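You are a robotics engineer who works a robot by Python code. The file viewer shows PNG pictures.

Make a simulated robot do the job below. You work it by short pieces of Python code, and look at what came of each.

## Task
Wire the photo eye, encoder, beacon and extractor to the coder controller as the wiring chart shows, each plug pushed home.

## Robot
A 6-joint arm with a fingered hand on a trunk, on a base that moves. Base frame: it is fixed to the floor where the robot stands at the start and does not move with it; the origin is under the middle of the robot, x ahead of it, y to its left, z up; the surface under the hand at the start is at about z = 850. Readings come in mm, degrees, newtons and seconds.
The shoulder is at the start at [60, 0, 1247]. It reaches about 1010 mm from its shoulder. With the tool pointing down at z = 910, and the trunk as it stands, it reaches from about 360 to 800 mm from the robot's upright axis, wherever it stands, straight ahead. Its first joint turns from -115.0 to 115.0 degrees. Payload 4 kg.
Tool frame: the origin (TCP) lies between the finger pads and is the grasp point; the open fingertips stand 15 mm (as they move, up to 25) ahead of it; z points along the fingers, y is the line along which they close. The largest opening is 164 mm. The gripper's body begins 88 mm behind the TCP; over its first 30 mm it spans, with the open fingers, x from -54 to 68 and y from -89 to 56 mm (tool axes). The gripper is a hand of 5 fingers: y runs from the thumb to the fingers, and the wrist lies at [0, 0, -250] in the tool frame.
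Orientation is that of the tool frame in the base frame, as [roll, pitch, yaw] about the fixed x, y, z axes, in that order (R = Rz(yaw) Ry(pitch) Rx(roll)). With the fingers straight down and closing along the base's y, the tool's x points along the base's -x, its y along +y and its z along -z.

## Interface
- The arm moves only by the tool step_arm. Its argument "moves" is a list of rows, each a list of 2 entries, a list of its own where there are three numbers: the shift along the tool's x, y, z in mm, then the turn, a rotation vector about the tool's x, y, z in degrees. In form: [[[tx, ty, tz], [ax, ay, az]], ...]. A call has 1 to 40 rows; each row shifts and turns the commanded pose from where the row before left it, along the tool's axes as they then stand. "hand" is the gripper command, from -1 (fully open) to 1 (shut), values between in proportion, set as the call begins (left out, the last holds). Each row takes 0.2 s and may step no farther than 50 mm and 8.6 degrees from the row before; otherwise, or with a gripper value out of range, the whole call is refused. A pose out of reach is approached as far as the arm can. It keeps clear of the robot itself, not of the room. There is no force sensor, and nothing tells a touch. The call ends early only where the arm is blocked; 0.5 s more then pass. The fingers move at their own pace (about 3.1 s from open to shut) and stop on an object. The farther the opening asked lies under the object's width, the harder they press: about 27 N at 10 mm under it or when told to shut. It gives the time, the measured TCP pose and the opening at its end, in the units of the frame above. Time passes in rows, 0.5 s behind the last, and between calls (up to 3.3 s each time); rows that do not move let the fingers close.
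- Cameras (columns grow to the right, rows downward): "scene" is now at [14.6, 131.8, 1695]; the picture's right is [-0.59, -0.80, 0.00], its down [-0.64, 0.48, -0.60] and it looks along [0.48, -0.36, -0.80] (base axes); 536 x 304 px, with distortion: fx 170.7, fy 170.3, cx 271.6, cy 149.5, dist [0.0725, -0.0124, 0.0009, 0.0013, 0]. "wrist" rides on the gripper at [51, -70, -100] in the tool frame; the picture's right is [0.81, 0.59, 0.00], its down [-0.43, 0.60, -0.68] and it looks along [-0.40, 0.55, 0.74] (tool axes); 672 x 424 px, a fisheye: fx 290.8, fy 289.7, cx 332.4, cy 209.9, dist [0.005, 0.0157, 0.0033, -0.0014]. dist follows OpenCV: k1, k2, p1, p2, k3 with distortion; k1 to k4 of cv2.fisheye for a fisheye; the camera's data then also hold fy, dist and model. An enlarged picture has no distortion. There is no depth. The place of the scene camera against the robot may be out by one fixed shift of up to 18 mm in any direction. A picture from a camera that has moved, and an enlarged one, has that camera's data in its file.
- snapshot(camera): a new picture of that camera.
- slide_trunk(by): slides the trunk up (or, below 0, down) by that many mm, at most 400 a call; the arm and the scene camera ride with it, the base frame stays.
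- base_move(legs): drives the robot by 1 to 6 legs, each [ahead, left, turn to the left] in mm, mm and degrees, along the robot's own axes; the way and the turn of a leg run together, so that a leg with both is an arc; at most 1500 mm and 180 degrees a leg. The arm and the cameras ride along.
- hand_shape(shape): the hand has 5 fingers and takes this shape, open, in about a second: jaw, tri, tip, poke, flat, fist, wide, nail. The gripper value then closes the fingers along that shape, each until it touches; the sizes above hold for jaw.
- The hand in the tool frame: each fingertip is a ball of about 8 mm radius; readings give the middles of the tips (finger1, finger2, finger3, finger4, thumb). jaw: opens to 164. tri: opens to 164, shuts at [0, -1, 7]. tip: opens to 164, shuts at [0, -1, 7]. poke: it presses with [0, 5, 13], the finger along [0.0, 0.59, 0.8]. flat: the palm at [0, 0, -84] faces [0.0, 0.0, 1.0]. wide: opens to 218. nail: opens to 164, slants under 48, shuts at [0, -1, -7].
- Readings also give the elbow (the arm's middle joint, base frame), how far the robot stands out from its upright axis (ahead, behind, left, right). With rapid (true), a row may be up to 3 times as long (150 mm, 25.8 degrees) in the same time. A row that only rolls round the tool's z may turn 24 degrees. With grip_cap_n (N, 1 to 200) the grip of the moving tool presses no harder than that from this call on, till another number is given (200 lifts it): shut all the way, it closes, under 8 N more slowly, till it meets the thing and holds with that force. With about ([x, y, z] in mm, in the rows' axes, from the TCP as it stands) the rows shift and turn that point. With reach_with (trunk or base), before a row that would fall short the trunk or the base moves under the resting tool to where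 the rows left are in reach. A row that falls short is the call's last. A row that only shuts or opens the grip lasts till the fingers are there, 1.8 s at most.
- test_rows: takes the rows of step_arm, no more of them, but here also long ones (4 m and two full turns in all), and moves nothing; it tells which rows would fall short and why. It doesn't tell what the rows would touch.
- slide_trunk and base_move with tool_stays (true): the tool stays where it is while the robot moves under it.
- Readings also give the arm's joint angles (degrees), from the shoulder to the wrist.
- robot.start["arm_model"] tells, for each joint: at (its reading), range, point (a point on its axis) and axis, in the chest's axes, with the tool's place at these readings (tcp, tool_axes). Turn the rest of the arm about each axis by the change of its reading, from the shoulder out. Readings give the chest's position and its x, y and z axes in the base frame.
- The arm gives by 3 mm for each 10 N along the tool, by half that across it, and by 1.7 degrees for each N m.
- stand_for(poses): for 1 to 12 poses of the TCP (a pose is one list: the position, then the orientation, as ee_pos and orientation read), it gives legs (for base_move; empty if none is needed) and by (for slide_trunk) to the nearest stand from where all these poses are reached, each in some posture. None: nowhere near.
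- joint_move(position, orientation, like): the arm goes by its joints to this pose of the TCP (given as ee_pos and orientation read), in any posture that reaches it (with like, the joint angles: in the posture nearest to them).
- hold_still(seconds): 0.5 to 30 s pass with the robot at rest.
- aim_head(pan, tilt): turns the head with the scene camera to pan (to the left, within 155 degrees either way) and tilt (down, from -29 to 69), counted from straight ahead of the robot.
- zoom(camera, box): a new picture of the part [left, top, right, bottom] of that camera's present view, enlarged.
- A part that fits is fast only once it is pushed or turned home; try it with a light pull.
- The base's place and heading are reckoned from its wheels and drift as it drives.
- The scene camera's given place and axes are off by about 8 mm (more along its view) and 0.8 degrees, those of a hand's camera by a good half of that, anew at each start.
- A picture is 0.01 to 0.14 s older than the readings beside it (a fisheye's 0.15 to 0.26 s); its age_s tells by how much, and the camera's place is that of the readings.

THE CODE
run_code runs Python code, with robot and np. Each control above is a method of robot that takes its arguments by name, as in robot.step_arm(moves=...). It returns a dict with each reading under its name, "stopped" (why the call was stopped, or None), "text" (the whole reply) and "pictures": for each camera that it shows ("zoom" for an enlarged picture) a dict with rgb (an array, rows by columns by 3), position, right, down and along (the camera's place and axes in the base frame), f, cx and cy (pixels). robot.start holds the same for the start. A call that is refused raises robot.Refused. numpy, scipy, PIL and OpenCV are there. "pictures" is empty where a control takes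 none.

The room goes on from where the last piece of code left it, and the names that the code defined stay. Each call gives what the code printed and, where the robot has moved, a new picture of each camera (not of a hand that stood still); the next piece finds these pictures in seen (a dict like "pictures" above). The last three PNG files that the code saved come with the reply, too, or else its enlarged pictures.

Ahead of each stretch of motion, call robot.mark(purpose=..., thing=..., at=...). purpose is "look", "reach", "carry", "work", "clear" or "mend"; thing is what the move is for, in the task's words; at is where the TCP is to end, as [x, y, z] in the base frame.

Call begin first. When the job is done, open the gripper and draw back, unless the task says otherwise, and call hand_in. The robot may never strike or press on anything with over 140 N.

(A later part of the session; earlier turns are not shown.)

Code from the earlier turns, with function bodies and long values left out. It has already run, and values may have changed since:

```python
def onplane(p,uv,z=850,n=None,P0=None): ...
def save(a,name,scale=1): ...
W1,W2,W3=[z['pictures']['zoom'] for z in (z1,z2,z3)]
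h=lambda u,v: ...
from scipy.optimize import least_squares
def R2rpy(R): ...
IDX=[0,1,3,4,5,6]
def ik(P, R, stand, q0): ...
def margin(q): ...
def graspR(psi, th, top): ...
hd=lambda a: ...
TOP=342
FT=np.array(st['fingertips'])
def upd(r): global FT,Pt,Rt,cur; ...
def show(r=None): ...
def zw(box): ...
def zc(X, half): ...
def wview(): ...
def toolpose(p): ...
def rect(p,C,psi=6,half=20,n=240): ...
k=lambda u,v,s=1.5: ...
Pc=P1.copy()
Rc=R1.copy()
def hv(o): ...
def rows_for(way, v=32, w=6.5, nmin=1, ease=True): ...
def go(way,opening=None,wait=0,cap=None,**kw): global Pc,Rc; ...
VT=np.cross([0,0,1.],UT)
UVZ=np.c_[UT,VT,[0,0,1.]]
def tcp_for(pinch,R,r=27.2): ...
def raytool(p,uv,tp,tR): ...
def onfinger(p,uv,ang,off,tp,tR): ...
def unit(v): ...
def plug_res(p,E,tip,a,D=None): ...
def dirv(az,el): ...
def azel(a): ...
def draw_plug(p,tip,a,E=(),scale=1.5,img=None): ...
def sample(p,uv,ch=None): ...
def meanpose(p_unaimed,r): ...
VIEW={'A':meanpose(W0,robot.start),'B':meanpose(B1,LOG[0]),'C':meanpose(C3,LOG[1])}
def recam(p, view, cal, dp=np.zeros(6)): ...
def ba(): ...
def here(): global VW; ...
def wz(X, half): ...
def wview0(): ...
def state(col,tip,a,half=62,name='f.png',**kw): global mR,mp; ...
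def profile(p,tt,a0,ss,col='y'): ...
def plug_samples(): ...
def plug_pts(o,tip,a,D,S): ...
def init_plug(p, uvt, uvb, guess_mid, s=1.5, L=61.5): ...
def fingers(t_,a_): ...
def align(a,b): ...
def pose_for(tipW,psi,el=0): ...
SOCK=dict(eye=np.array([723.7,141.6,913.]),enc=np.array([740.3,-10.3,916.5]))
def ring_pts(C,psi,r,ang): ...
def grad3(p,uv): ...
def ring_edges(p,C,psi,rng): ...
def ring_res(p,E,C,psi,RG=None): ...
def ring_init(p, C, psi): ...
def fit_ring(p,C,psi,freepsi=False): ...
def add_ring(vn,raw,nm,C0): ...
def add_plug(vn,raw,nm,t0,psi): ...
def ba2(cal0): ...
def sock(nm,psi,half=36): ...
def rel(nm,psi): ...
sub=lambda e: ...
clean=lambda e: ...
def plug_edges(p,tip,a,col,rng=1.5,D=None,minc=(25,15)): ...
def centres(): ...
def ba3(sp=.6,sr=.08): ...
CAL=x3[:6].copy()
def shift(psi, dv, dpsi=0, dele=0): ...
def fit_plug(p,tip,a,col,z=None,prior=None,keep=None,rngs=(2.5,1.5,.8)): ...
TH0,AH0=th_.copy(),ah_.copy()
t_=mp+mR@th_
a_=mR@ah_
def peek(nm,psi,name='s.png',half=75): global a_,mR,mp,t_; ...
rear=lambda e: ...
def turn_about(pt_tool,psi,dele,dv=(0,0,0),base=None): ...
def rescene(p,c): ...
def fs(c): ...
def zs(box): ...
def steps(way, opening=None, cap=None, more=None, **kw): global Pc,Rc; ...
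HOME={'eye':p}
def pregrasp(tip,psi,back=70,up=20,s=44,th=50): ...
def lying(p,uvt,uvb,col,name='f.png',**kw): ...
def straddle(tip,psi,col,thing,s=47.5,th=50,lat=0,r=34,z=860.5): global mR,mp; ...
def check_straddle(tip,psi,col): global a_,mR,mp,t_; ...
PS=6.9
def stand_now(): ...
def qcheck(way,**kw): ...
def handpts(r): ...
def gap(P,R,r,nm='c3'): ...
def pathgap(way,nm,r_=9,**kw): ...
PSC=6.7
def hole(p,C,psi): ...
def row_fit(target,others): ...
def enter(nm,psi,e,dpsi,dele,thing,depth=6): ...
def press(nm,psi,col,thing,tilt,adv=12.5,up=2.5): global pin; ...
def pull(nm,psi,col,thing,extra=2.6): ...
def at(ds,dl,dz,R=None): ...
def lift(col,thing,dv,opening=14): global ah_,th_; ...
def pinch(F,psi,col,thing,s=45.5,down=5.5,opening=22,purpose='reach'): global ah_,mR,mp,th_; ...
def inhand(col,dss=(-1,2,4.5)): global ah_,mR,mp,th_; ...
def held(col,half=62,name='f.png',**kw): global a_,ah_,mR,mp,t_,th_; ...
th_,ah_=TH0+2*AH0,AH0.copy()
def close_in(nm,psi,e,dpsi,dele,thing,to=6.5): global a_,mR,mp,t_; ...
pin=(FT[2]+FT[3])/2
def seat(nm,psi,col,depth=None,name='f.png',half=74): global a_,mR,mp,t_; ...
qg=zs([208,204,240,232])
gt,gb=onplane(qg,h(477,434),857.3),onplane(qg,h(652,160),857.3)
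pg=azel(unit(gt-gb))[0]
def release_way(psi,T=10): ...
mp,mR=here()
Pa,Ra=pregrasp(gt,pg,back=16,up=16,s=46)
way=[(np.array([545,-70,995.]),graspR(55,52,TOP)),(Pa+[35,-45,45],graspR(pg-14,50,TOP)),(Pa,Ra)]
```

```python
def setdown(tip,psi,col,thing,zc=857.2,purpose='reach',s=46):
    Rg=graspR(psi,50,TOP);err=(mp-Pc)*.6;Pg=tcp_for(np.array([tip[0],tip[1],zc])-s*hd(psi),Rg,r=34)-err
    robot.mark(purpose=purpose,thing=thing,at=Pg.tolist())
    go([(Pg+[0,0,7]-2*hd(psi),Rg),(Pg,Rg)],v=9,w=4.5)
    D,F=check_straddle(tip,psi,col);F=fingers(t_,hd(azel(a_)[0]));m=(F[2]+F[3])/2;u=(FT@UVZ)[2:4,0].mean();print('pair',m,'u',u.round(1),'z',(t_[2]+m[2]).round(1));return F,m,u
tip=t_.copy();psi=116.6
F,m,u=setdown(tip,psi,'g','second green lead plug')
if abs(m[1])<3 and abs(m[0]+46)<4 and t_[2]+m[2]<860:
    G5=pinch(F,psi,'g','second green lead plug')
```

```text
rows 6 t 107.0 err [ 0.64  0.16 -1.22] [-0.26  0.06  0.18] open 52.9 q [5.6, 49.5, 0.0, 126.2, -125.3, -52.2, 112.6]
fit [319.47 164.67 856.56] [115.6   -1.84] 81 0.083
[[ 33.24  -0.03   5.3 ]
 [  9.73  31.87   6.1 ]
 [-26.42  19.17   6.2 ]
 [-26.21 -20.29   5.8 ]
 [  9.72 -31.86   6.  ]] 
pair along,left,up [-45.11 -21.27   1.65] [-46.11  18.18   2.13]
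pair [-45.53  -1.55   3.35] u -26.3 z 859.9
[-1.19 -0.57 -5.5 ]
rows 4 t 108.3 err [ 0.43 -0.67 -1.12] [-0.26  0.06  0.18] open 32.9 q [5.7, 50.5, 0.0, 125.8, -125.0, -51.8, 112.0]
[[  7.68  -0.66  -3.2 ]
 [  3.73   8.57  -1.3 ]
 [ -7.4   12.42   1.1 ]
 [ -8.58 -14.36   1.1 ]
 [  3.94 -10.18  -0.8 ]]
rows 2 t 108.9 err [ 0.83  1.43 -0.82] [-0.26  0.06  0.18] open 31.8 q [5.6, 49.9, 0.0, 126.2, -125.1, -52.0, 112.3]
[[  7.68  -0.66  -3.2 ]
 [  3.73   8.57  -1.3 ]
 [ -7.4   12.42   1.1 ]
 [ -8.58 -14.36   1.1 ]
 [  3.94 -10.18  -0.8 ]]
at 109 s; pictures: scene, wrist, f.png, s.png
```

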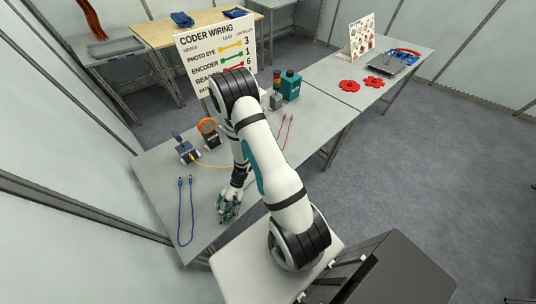

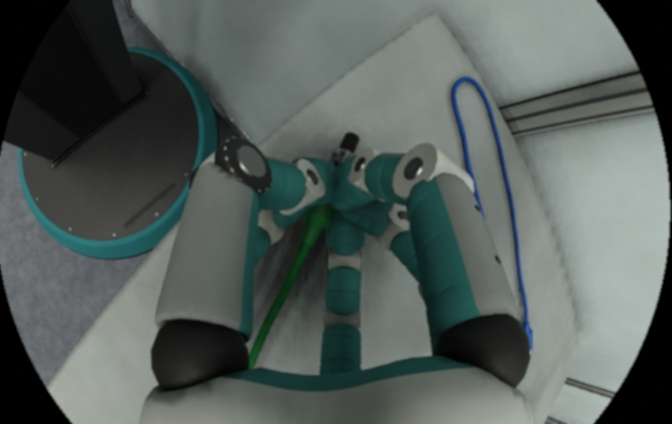

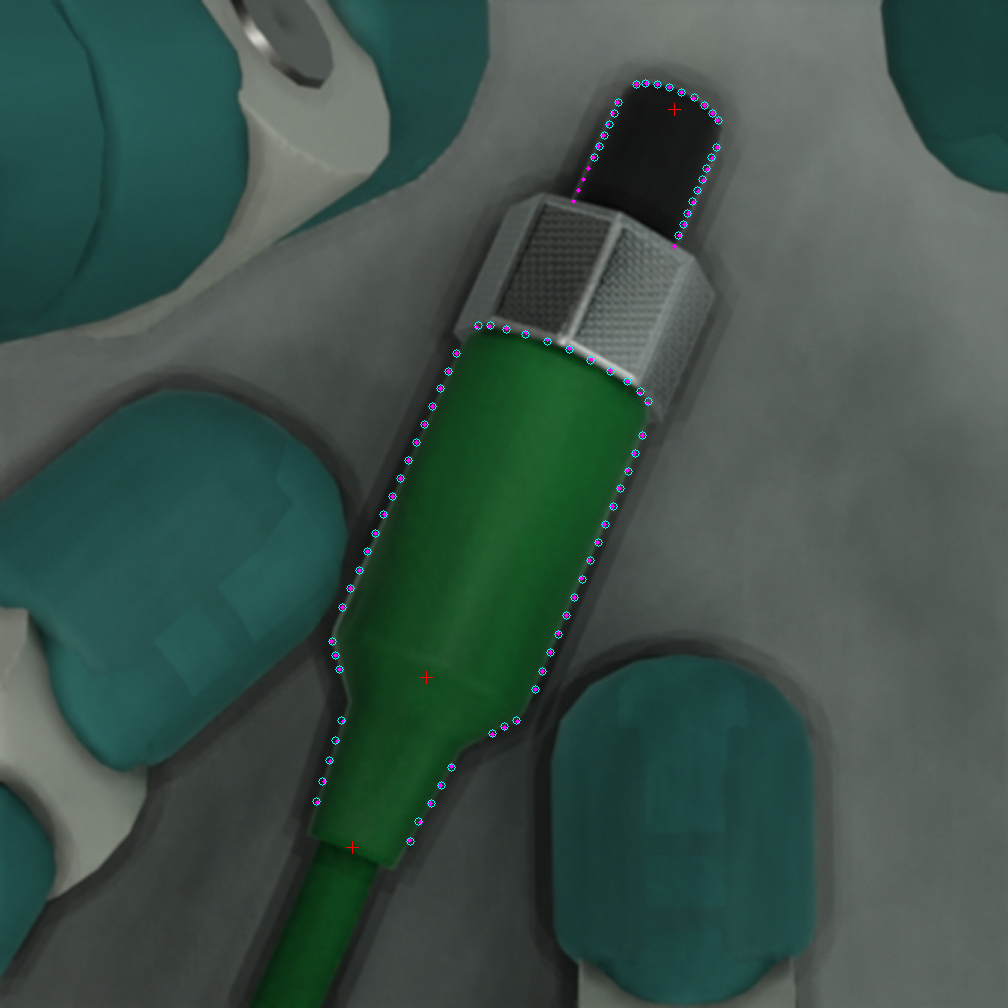

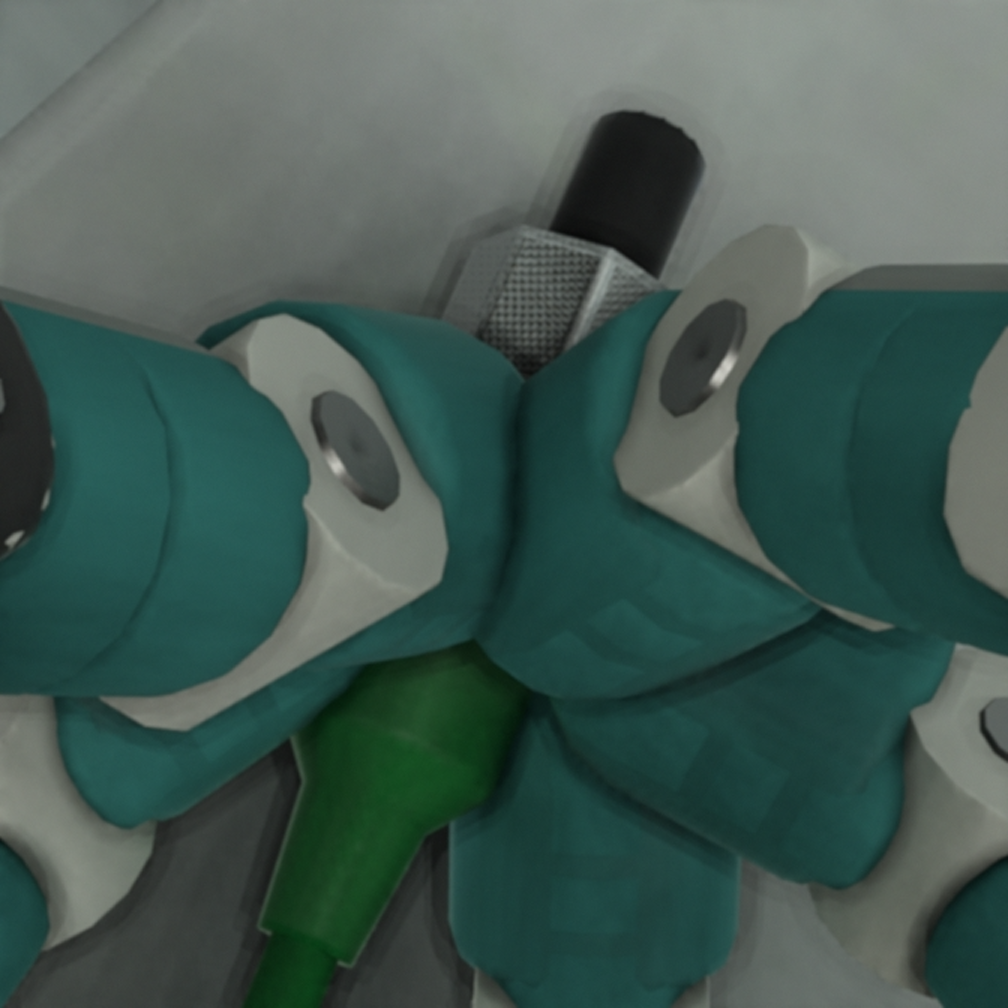

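```python
th_,ah_=TH0+1.5*AH0,AH0.copy();G6=held('g',half=68)
Pe,Re=pose_for(SOCK['enc']-36*hd(PS),PS,0)
way=[(Pc+[6,-3,32],Rc),(np.array([470,125,955.]),graspR(80,50,TOP)),(np.array([590,45,955.]),graspR(35,49,TOP)),(Pe,Re)]
Q=qcheck(way,v=30,w=7);pathgap(way,'enc',v=30,w=7)
robot.mark(purpose='carry',thing='green lead plug to encoder',at=Pe.tolist())
r=go(way,v=30,w=7)
G7=held('g',half=68,rngs=(1.5,.8));Zs=sock('enc',PS);e=rel('enc',PS);print(fit_ring(Zs,SOCK['enc'],PS,True)[:2]);save(Zs,'s.png')
```

```text
tip [317.37 169.41 870.63] azel [113.94  -4.87] 42 0.068 | in hand [16.5  -0.31 35.21] [0.58 0.05 0.81] 54.7
[[-36.41  -1.43  15.03]
 [-36.68 -10.7   10.73]
 [-40.97 -14.78   0.27]
 [-42.98  11.92  -0.75]
 [-37.09   8.06  10.57]]
q min [   6.   37.  120. -128.  -54.  113.] max [ 10.  48. 130. -21. -40. 126.] step [2. 3. 2. 9. 2. 3.]
least gap to the face 58.7
rows 19 t 113.2 err [0.8  0.21 1.49] [-0.13 -0.08  0.26] open 32.0 q [8.0, 47.3, 0.0, 120.6, -21.3, -43.5, 113.1]
tip [705.71 -13.24 917.39] azel [9.4  3.21] 31 0.086 | in hand [16.57 -0.7  36.31] [0.62 0.01 0.78] 51.5
[[-36.45  -0.37  17.64]
 [-37.32  -9.63  13.4 ]
 [-41.96 -13.46   3.35]
 [-41.98  12.78   2.  ]
 [-37.     9.13  13.19]]
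socket enc [741.19 -10.01 918.5 ] 132 0.61
tip - socket (along,left,up) [-35.6    1.06  -1.11] axis [2.5  3.21]
(array([741.32, -10.03, 918.37]), np.float64(6.491667546173098))
at 113 s; pictures: scene, wrist, f.png, s.png
```

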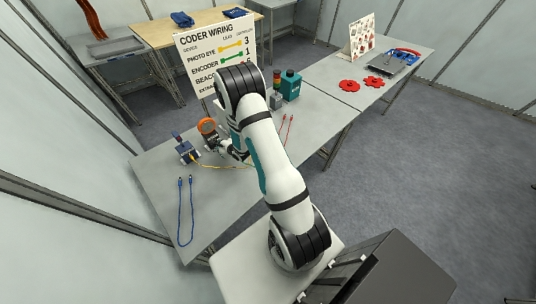

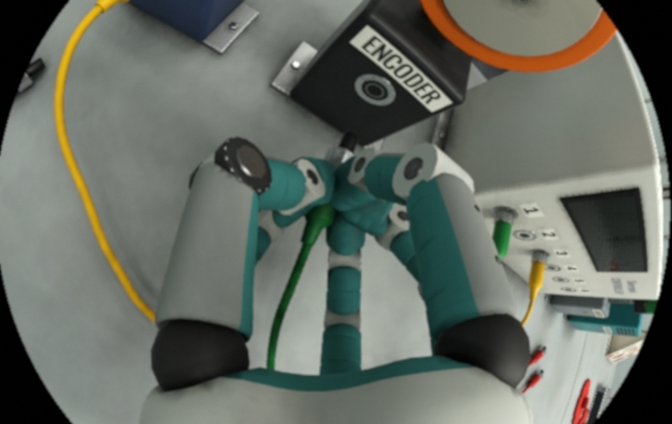

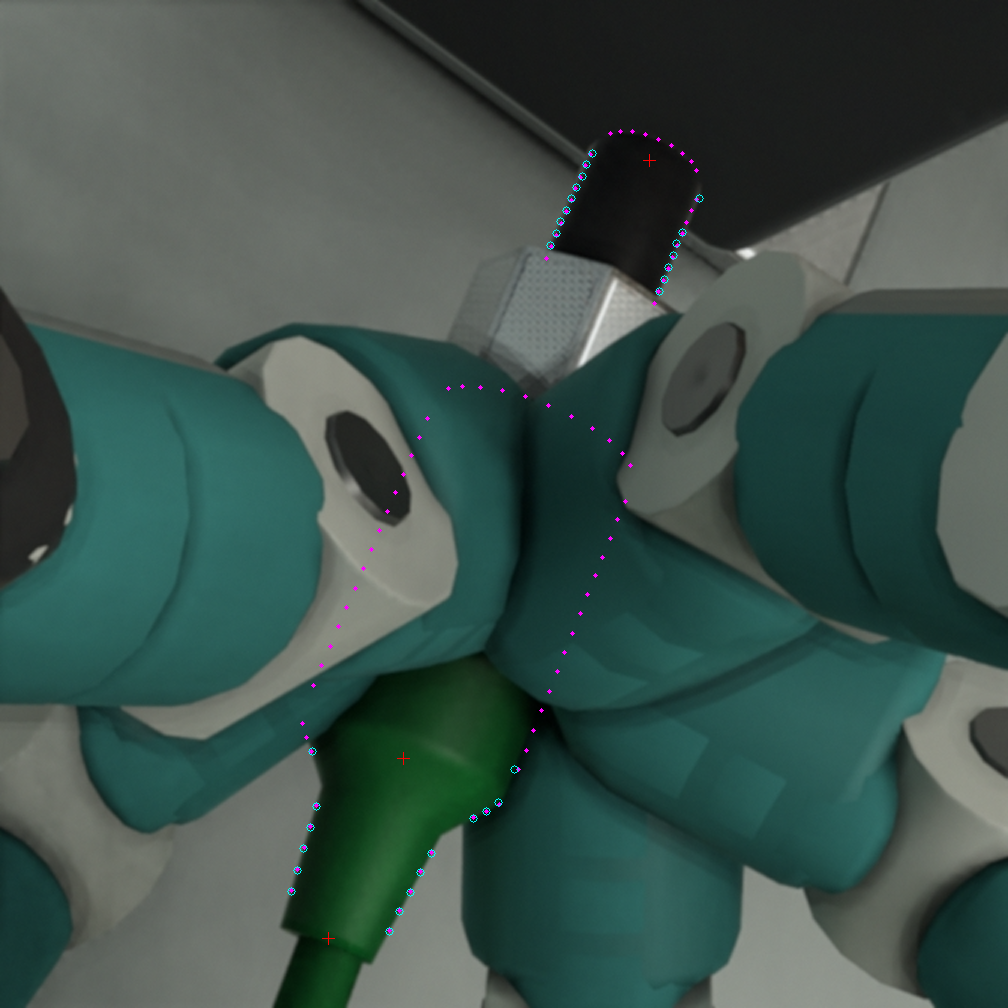

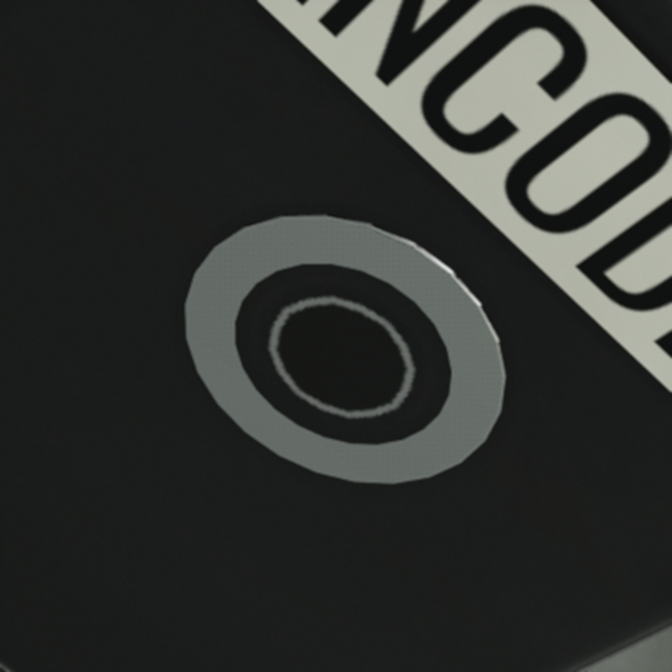

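```python
def boosted(X,half,n=4):
    ps=[wz(X,half) for _ in range(n)];p=ps[0];im=np.mean([q['rgb'] for q in ps],0)
    p['rgb']=np.clip(np.where(im<45,im*3,135+(im-45)*.57),0,255).astype(np.uint8);return p
def held2(col,X=None,half=68,rngs=(.8,.6)):
    global t_,a_,th_,ah_,mp,mR
    mp,mR=here();t0=mp+mR@th_;a0=mR@ah_;pb=boosted(t0-28*a0,half);p=wz(t0-28*a0,half)
    M=mp+mR@((FT[2]+FT[3])/2);vv=mR@VT;x=np.r_[t0,azel(a0)]
    for rng in rngs:
        E=[e for e in plug_edges(p,x[:3],dirv(*x[3:]),col,rng)];have={e[0] for e in E}
        E2=[e for e in plug_edges(pb,x[:3],dirv(*x[3:]),col,rng,minc=(25,9)) if e[0][0] in('nose','tip') and e[0] not in have];E+=E2
        def f(x):
            t,a=x[:3],dirv(*x[3:]);w=(M-t)-a*((M-t)@a)
            return np.r_[plug_res(p,E,t,a)/.06,w@vv/.5,(w@np.cross(vv,a)-2.7)/.7]
        x=least_squares(f,x,loss='soft_l1',f_scale=1.5).x
    t_,a_=x[:3],dirv(*x[3:]);th_,ah_=mR.T@(t_-mp),mR.T@a_;av=ah_@UVZ
    print(len(E),len(E2),np.std(plug_res(p,E,t_,a_)).round(3),'in hand',th_@UVZ,av,np.degrees(np.arctan2(av[2],av[0])).round(1));print(fingers(t_,a_)[2:4]);save(draw_plug(pb,t_,a_,E),'f.png')
held2('g');e=rel('enc',6.7)
```

```text
43 10 0.142 in hand [16.29 -0.55 36.54] [0.62 0.01 0.79] 52.0
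[[-41.95 -13.48   3.36]
 [-42.06  12.76   2.02]]
tip - socket (along,left,up) [-35.57   0.8   -1.47] axis [2.48 2.74]
at 113 s; pictures: f.png
```

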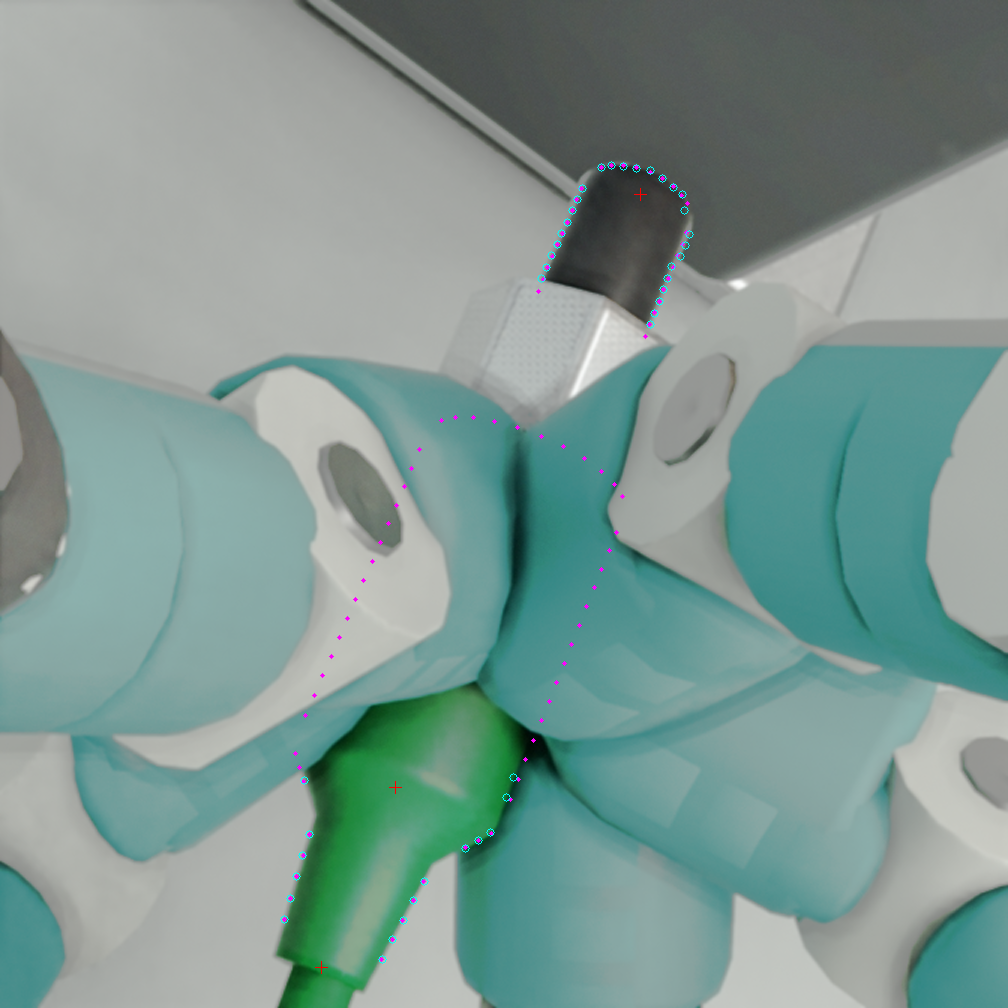

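```python
th_=UVZ@np.array([16.43,-.6,36.3])
close_in('enc',6.7,[-35.6,.9,-1.25],-2.3,-2.5,'green lead plug to encoder',to=8)
Zs=sock('enc',6.7);e=rel('enc',6.7);p=wz(t_-22*a_,70);save(draw_plug(p,t_,a_),'f.png')
```

```text
rows 7 t 114.8 err [-0.02  1.    0.44] [-0.15 -0.21  0.26] open 32.0 q [5.6, 47.2, 0.0, 116.2, -17.9, -36.5, 114.3]
tip - socket (along,left,up) [-8.65  1.51 -0.47] axis [0.2  0.37]
socket enc [742.03  -8.88 917.98] 132 0.48
tip - socket (along,left,up) [-9.63  0.49  0.05] axis [0.2  0.37]
at 115 s; pictures: scene, wrist, f.png
```

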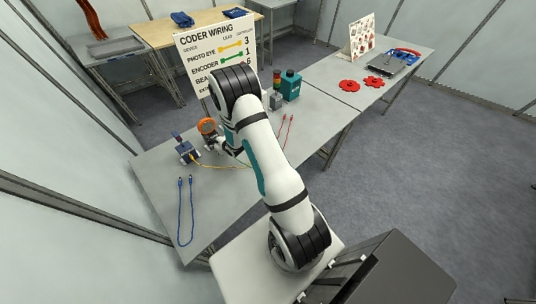

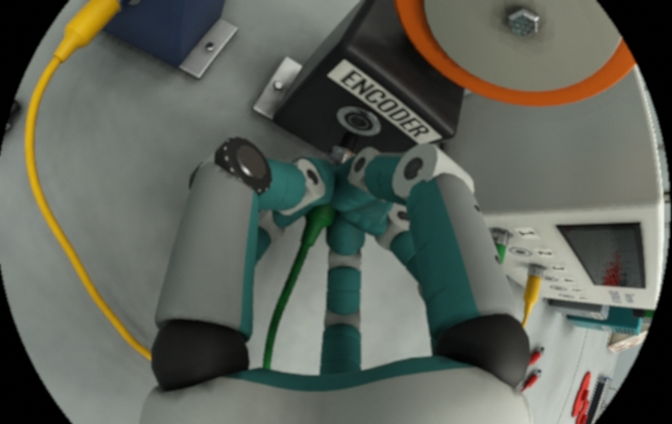

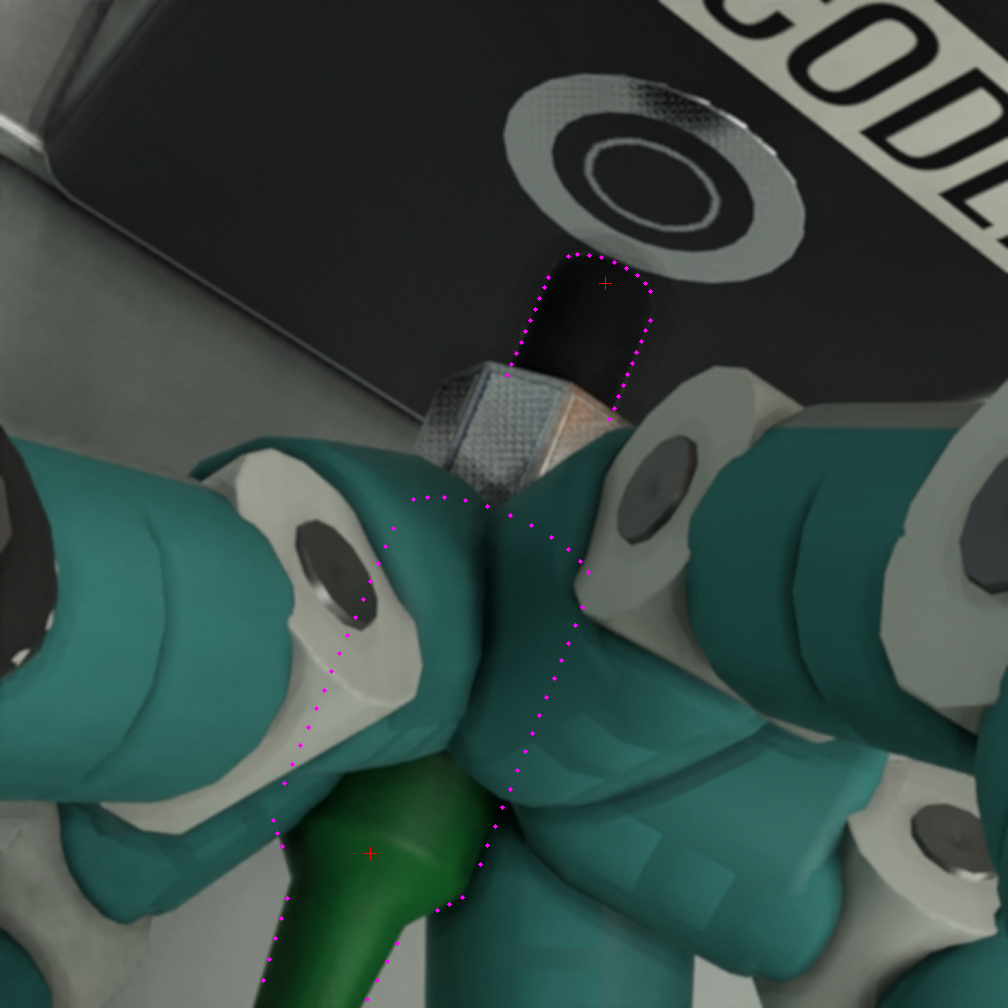

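```python
H1=enter('enc',6.7,[-9.6,.5,0],0,0,'push green plug into encoder')
H2,e=seat('enc',6.7,'g')
def entered(nm,psi):
    # the plug has not been pushed back in the hand and the arm is not held off
    return (mp+mR@th_-SOCK[nm])@hd(psi)>3 and (Pc-mp)@hd(psi)<3.5
print(entered('enc',6.7))
```

```text
rows 7 t 116.6 err [-1.27 -0.13 -1.66] [-0.02 -0.05  0.34] open 32.0 q [5.4, 48.4, 0.0, 113.4, -18.4, -34.8, 115.2]
[[  7.68  -0.66  -3.2 ]
 [  3.73   8.57  -1.3 ]
 [ -8.03  12.74   0.5 ]
 [ -7.89 -13.92   2.3 ]
 [  3.94 -10.18  -0.8 ]]
tip - socket (along,left,up) [ 4.39 -0.76 -1.41] axis [0.23 0.28]
16 0.07 tip - socket (along,left,up) [ 4.12  0.46 -0.72] axis [2.06 4.04]
rigid depth 4.4 lag 1.6
[[-35.09  -0.54  19.09]
 [-36.47  -9.75  14.9 ]
 [-43.04 -13.82   4.93]
 [-41.13  12.81   3.81]
 [-35.63   8.99  14.69]]
True
at 117 s; pictures: scene, wrist, s.png, f.png
```

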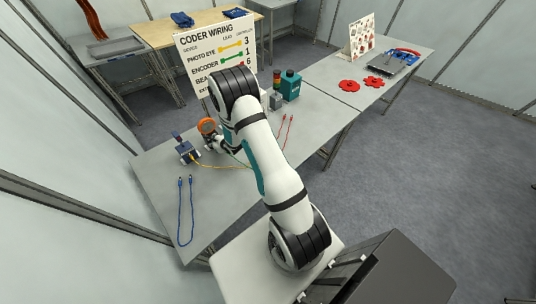

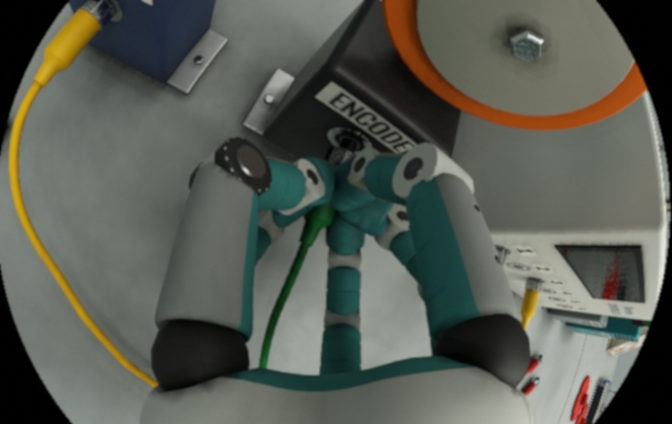

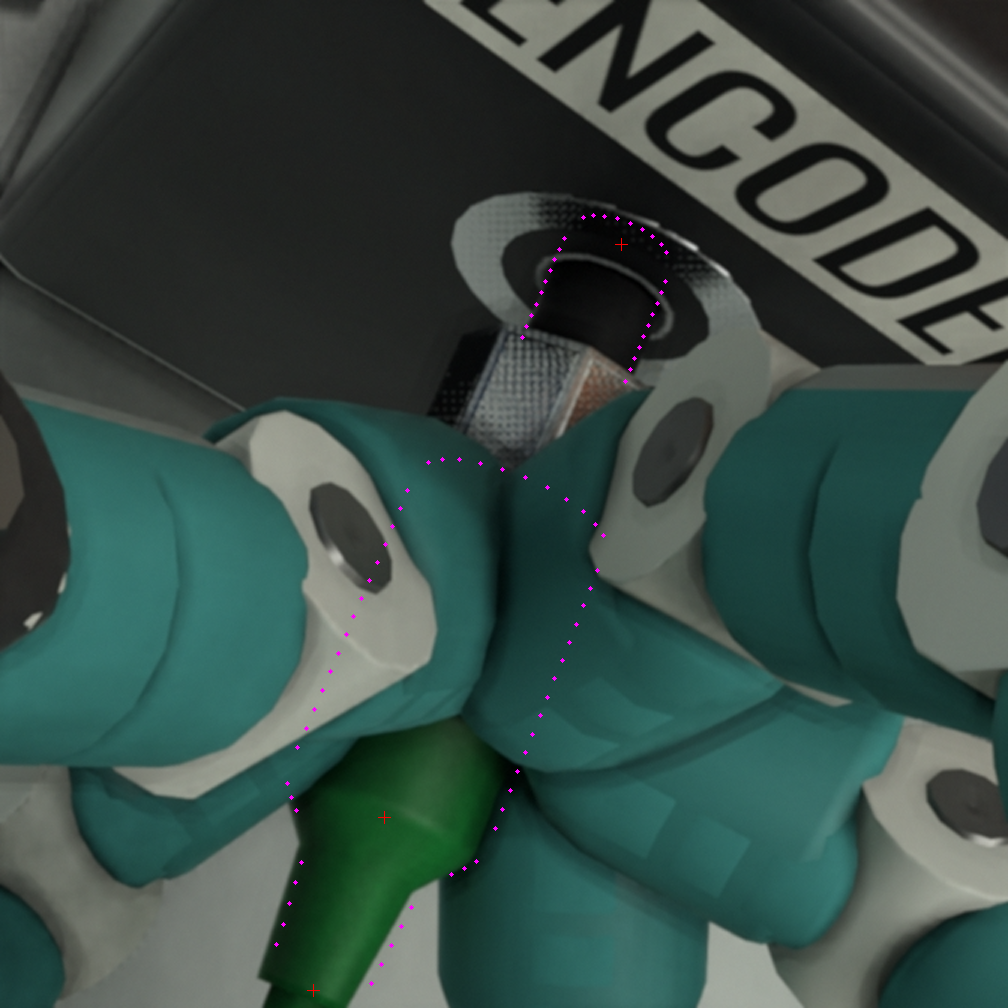

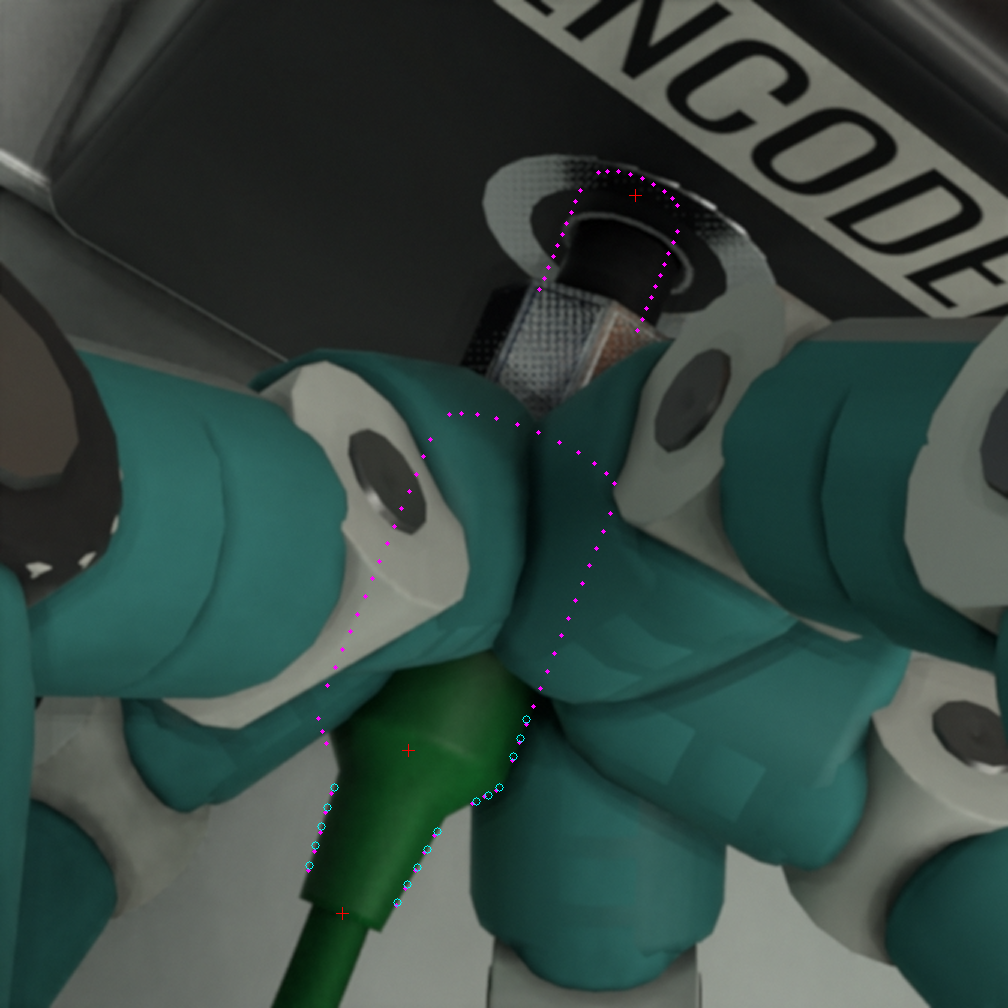

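```python
def press(nm,psi,col,thing,tilt=0,adv=12.5,up=2.5,lift=1.2,left=0):
    global pin
    pin=(FT[2]+FT[3])/2
    way=[turn_about(pin,psi,tilt*a,(adv*b,left*a,up*b+lift*a)) for a,b in [(.6,.12),(1,.32),(1,.56),(1,.8),(1,1),(1,1)]]
    robot.mark(purpose='work',thing=thing,at=way[-1][0].tolist())
    steps(way,opening=0)
    return seat(nm,psi,col)
H3,e=press('enc',6.7,'g','push green plug home in encoder',left=.5);save(H3,'s.png',1.2)
if e[0]>10.5 and (Pc-mp)@hd(6.7)<8: H4,e=pull('enc',6.7,'g','light pull on green plug in encoder')
```

```text
rows 6 t 117.9 err [-7.03 -0.38 -3.06] [-0.1   0.3   0.11] open 32.0 q [5.0, 48.5, 0.0, 112.0, -18.6, -32.9, 115.9]
15 0.04 tip - socket (along,left,up) [10.92 -0.15 -0.01] axis [0.88 0.47]
rigid depth 11.8 lag 6.7
[[-35.23  -0.4   18.33]
 [-37.71  -9.55  14.1 ]
 [-42.39 -14.09   4.25]
 [-40.92  12.57   3.23]
 [-35.95   8.84  14.4 ]]
rows 3 t 118.8 err [ 0.78  0.4  -0.18] [-0.08 -0.02  0.16] open 31.9 q [5.0, 48.3, 0.0, 112.6, -18.1, -33.9, 115.3]
15 0.04 tip - socket (along,left,up) [ 9.95 -0.15  0.06] axis [ 0.2  -0.09]
rigid depth 10.2 lag -1.0
[[-36.44  -0.8   18.45]
 [-38.08 -10.02  14.71]
 [-42.85 -13.97   4.07]
 [-40.84  12.82   3.68]
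 [-36.84   9.04  14.33]]
at 119 s; pictures: scene, wrist, s.png, f.png
```

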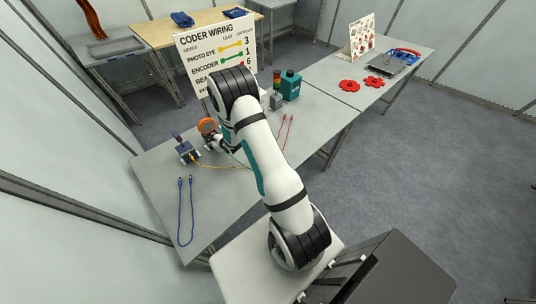

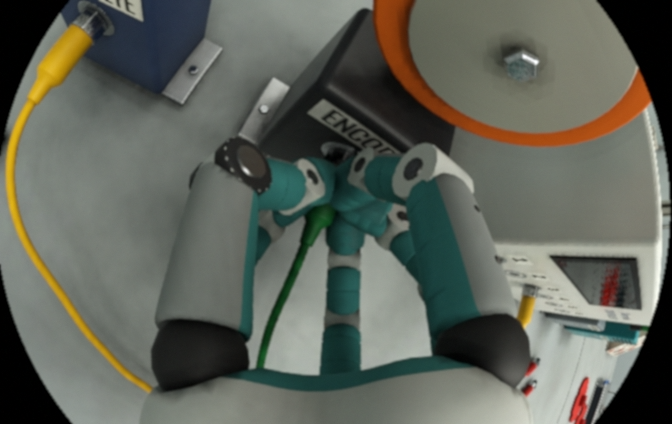

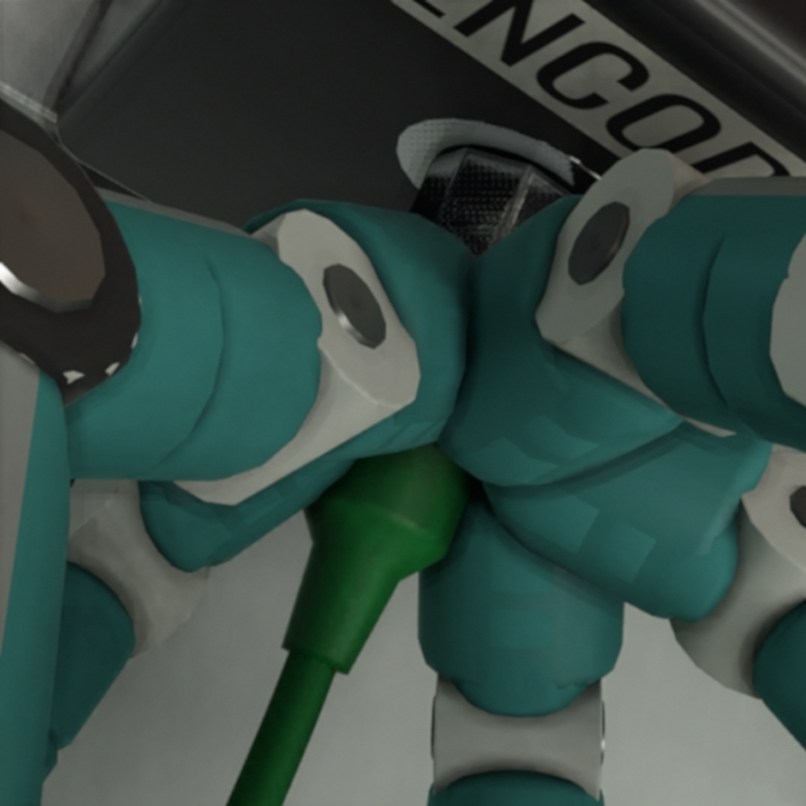

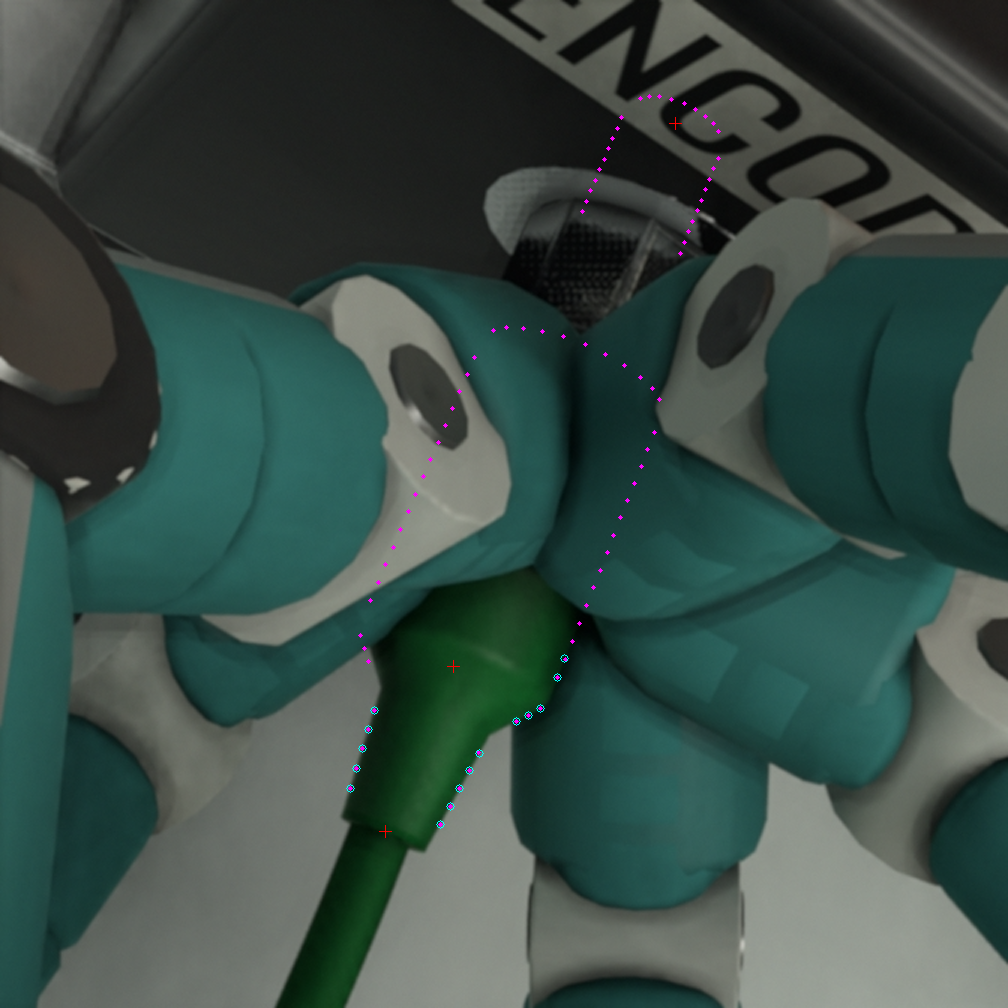

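```python
Ha=wz(SOCK['enc']-3*hd(6.7),28)
w2=turn_about(pin,6.7,0,(-2.5,0,-0.7))
robot.mark(purpose='work',thing='light pull on green plug in encoder',at=w2[0].tolist())
steps([w2]);H4,e=seat('enc',6.7,'g')
Hb=wz(SOCK['enc']-3*hd(6.7),28);save(np.hstack([Ha['rgb'],Hb['rgb']]),'s.png')
```

```text
rows 1 t 119.3 err [2.77 0.89 0.32] [-0.03 -0.26  0.31] open 31.4 q [5.0, 48.3, 0.0, 112.9, -17.9, -34.3, 115.2]
16 0.04 tip - socket (along,left,up) [ 9.93  0.1  -0.17] axis [0.32 0.79]
rigid depth 9.8 lag -3.0
[[-36.65  -0.8   18.38]
 [-37.37  -9.32  13.63]
 [-42.83 -13.43   4.12]
 [-41.23  12.82   3.65]
 [-37.1    9.03  14.26]]
at 119 s; pictures: scene, wrist, f.png, s.png
```

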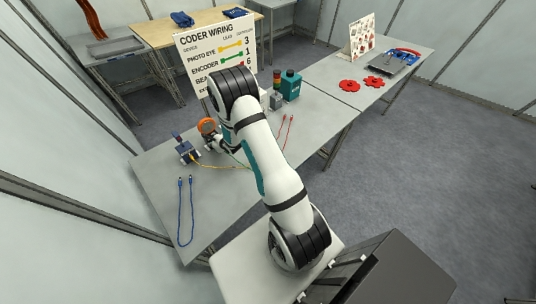

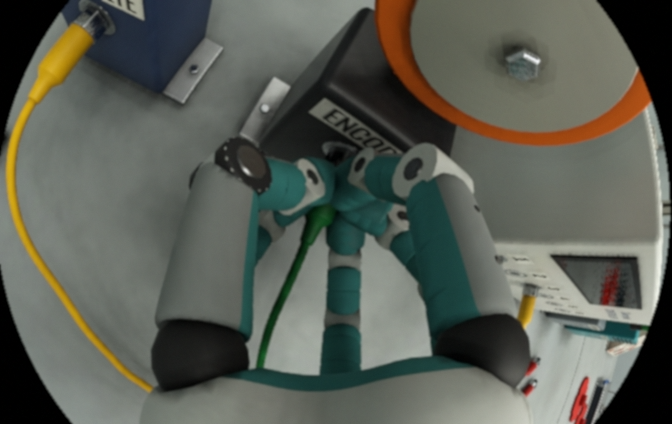

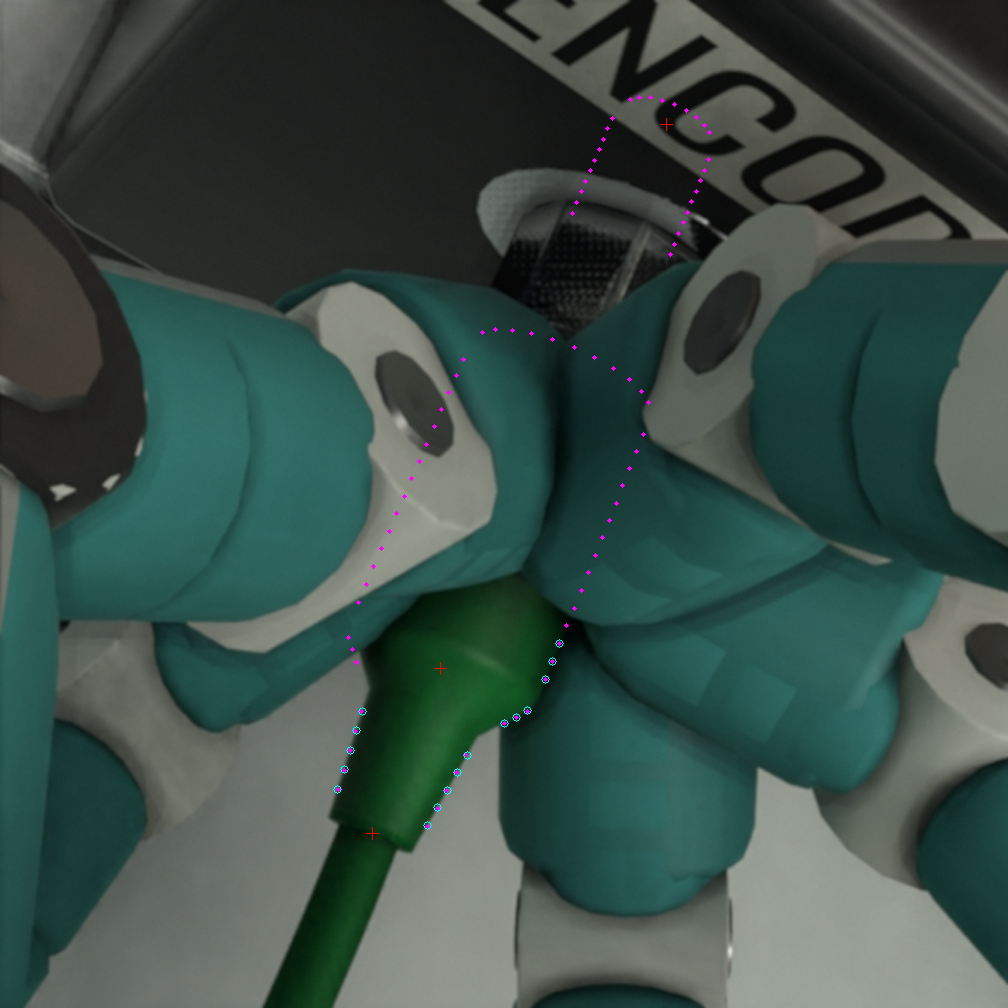

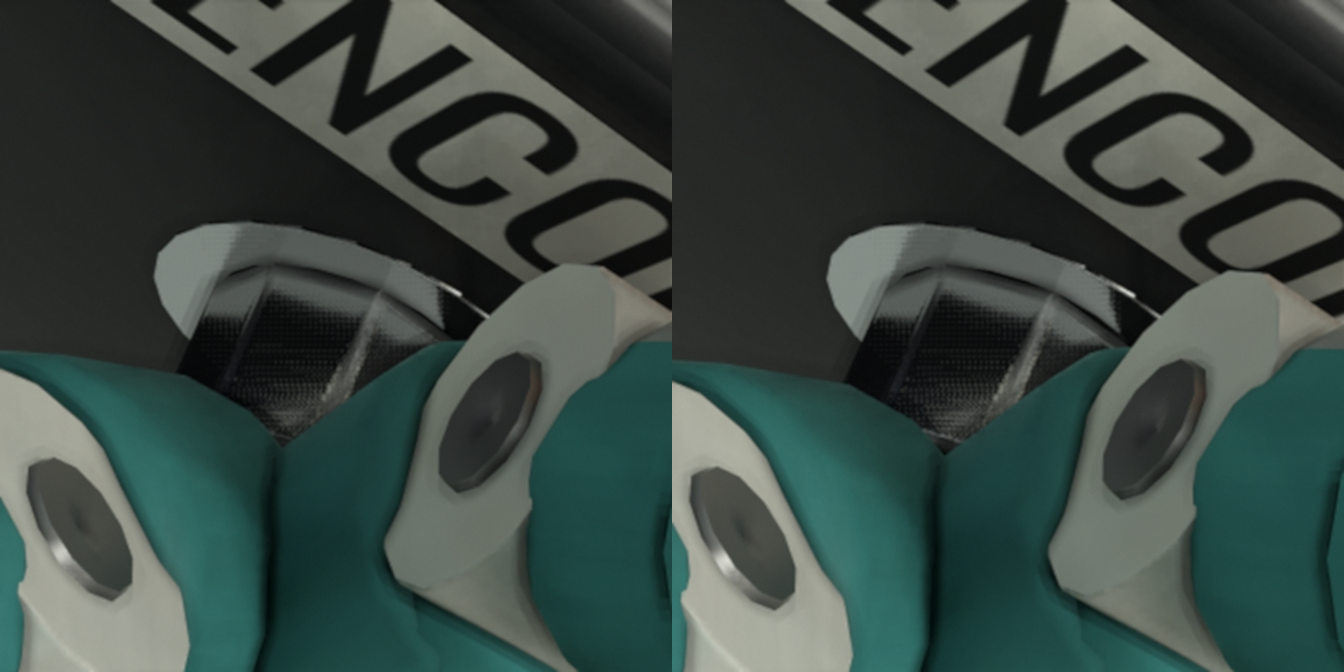

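```python
pW=recam(W1,VIEW['A'],CAL)
r1t,r1b,r2t,r2b=[onplane(pW,uv,857.3) for uv in [(311,275),(380,300),(334,343),(395,363)]]
print(r1t,azel(unit(r1t-r1b))[0],r2t,azel(unit(r2t-r2b))[0])
TT=dict(r2=(r2t-46*hd(-51),-51,50),r1=(r1t-46*hd(-51),-51,50),b2=(np.array([660.3,233,857])-46*hd(-18.4),-18.4,50),b1=(np.array([644,185,857])-46*hd(-21),-21,50))
for n in ('c4','c6','bea','ext'):
    TT[n]=(SOCK[n]-30*hd(PS),PS,48);TT[n+'+']=(SOCK[n]-60*hd(PS)+[0,0,50],PS,60)
for st in [(0,-200,1247,0),(0,-250,1247,0),(0,-300,1247,0),(0,-250,1170,0),(20,-480,1247,0),(20,-550,1247,0)]:
    print(st)
    for n,(P,ps,th) in TT.items():
        R=graspR(ps,th,TOP);best=None
        for j5 in (-80,0,80):
            q,e=ik(tcp_for(P,R,20),R,st,[-np.degrees(np.arctan2(P[1]-st[1],P[0])),55,0,100,j5,-35,108-j5*.6])
            if q[5]<0 and (best is None or e<best[1]-.1): best=(q,e)
        if best: print('   ',n,best[0][IDX].round(),'' if best[1]<1 else 'NO',round(margin(best[0])))
```

```text
[ 686.59 -570.78  857.3 ] -51.83330685010868 [ 725.27 -538.93  857.3 ] -51.59604406364167
(0, -200, 1247, 0)
    r2 [ 17.  62.  92.  57. -31.  79.]  50
    r1 [ 22.  60.  97.  46. -32.  87.]  49
    b2 [-53.  72.  69. 107. -49.  55.]  32
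    b1 [-52.  67.  79. 103. -49.  63.]  32
    c4 [ 14.  51. 101. -41. -24. 133.]  39
    c4+ [ 17.  45. 114. -32. -41. 121.]  33
    c6 [ 23.  54.  93. -64. -24. 148.]  24
    c6+ [ 26.  48. 105. -48. -39. 131.]  41
    bea [ 34.  65.  71. -98. -29. 177.]  -5
    bea+ [ 38.  58.  84. -74. -39. 152.]  20
    ext [  43.   95.   12. -131.  -47.  213.] NO -41
    ext+ [  48.   81.   37. -106.  -47.  186.]  -14
(0, -250, 1247, 0)
    r2 [ 12.  61.  95.  61. -34.  80.]  47
    r1 [ 16.  58. 101.  51. -34.  87.]  46
    b2 [-56.  78.  55. 114. -54.  47.]  27
    b1 [-55.  72.  68. 110. -52.  56.]  29
    c4 [  8.  50. 103. -30. -23. 126.]  44
    c4+ [ 11.  44. 116. -24. -41. 117.]  31
    c6 [ 18.  53.  97. -52. -23. 141.]  31
    c6+ [ 21.  46. 109. -40. -39. 126.]  38
    bea [ 30.  61.  78. -88. -27. 169.]  3
    bea+ [ 34.  54.  91. -66. -39. 145.]  27
    ext [  41.   84.   32. -125.  -42.  205.]  -33
    ext+ [ 45.  72.  55. -97. -43. 175.]  -3
(0, -300, 1247, 0)
    r2 [  6.  60.  96.  66. -36.  79.]  45
    r1 [ 11.  58. 103.  56. -37.  87.]  44
    b2 [-58.  89.  34. 121. -60.  37.]  21
    b1 [-57.  79.  54. 116. -57.  48.]  24
    c4 [  3.  49. 104. -19. -23. 119.]  43
    c4+ [  4.  43. 117. -15. -41. 114.]  30
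    c6 [ 13.  51. 100. -41. -22. 133.]  39
    c6+ [ 15.  45. 112. -31. -40. 121.]  35
    bea [ 26.  58.  84. -77. -24. 161.]  11
    bea+ [ 30.  52.  97. -57. -38. 138.]  34
    ext [  38.   75.   50. -115.  -35.  194.]  -22
    ext+ [ 42.  66.  67. -88. -41. 166.]  6
(0, -250, 1170, 0)
    r2 [ 12.  50. 100.  68. -32.  71.]  47
    r1 [ 16.  48. 106.  58. -31.  79.]  41
    b2 [-56.  68.  63. 116. -55.  44.]  26
    b1 [-55.  62.  75. 112. -53.  52.]  28
    c4 [  8.  40. 107. -41. -17. 137.]  35
    c4+ [ 11.  33. 119. -28. -34. 123.]  28
    c6 [ 18.  43. 100. -66. -20. 156.]  16
    c6+ [ 21.  36. 112. -46. -34. 134.]  35
    bea [ 30.  52.  82. -99. -27. 181.]  -9
    bea+ [ 34.  45.  94. -73. -36. 154.]  18
    ext [  41.   74.   40. -127.  -43.  207.]  -35
    ext+ [  45.   63.   59. -101.  -44.  181.]  -9
(20, -480, 1247, 0)
    r2 [-14.  59.  98.  85. -44.  78.]  37
    r1 [-11.  56. 107.  77. -44.  86.]  37
    b2 [-64.  99.  12. 125. -53.  30.] NO 10
    b1 [-64.  99.  12. 126. -61.  32.] NO 10
    c4 [-18.  50. 104.  21. -22.  95.]  43
    c4+ [-19.  44. 116.  16. -40. 102.]  31
    c6 [ -7.  49. 106.   1. -23. 108.]  41
    c6+ [ -7.  43. 118.   1. -41. 108.]  29
    bea [  9.  51. 101. -33. -22. 128.]  44
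    bea+ [ 11.  45. 114. -25. -40. 118.]  33
    ext [ 25.  58.  86. -75. -24. 159.]  13
    ext+ [ 29.  51.  98. -55. -38. 137.]  35
(20, -550, 1247, 0)
    r2 [-21.  61.  94.  95. -47.  74.]  34
    r1 [-19.  58. 103.  87. -46.  83.]  35
    b2 [-65.  99.  12. 124. -47.  31.] NO 10
    b1 [-65.  99.  12. 125. -54.  32.] NO 10
    c4 [-25.  52.  98.  39. -21.  83.]  49
    c4+ [-27.  46. 111.  29. -39.  95.]  36
    c6 [-15.  50. 103.  17. -21.  98.]  44
    c6+ [-16.  44. 116.  13. -40. 103.]  31
    bea [  1.  50. 103. -17. -21. 118.]  44
    bea+ [  3.  44. 115. -13. -40. 113.]  32
    ext [ 19.  55.  92. -59. -22. 147.]  25
    ext+ [ 22.  48. 105. -43. -38. 129.]  42
at 119 s; pictures: none, as the robot has not moved
```

```python
way=release_way(6.7)
robot.mark(purpose='clear',thing='green plug in encoder',at=way[-1][0].tolist())
r=steps(way,opening=52)
mp,mR=here();HOME['enc']=wz(SOCK['enc']-20*hd(6.7),45);save(HOME['enc'],'s2.png',1)
print(Pc,gap(Pc+[0,-150,0],Rc,34,'c1'),min((mp+mR@x)[2]-rad for x,rad in handpts(34)))
```

```text
rows 6 t 121.0 err [ 0.19  1.52 -1.79] [-0.06 -0.01  0.07] open 50.9 q [6.9, 38.2, 0.0, 126.3, -18.2, -41.4, 113.7]
[658.31 -20.42 982.69] (np.float64(65.8), 0) 943.7026410865182
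at 121 s; pictures: scene, wrist, s2.png
```

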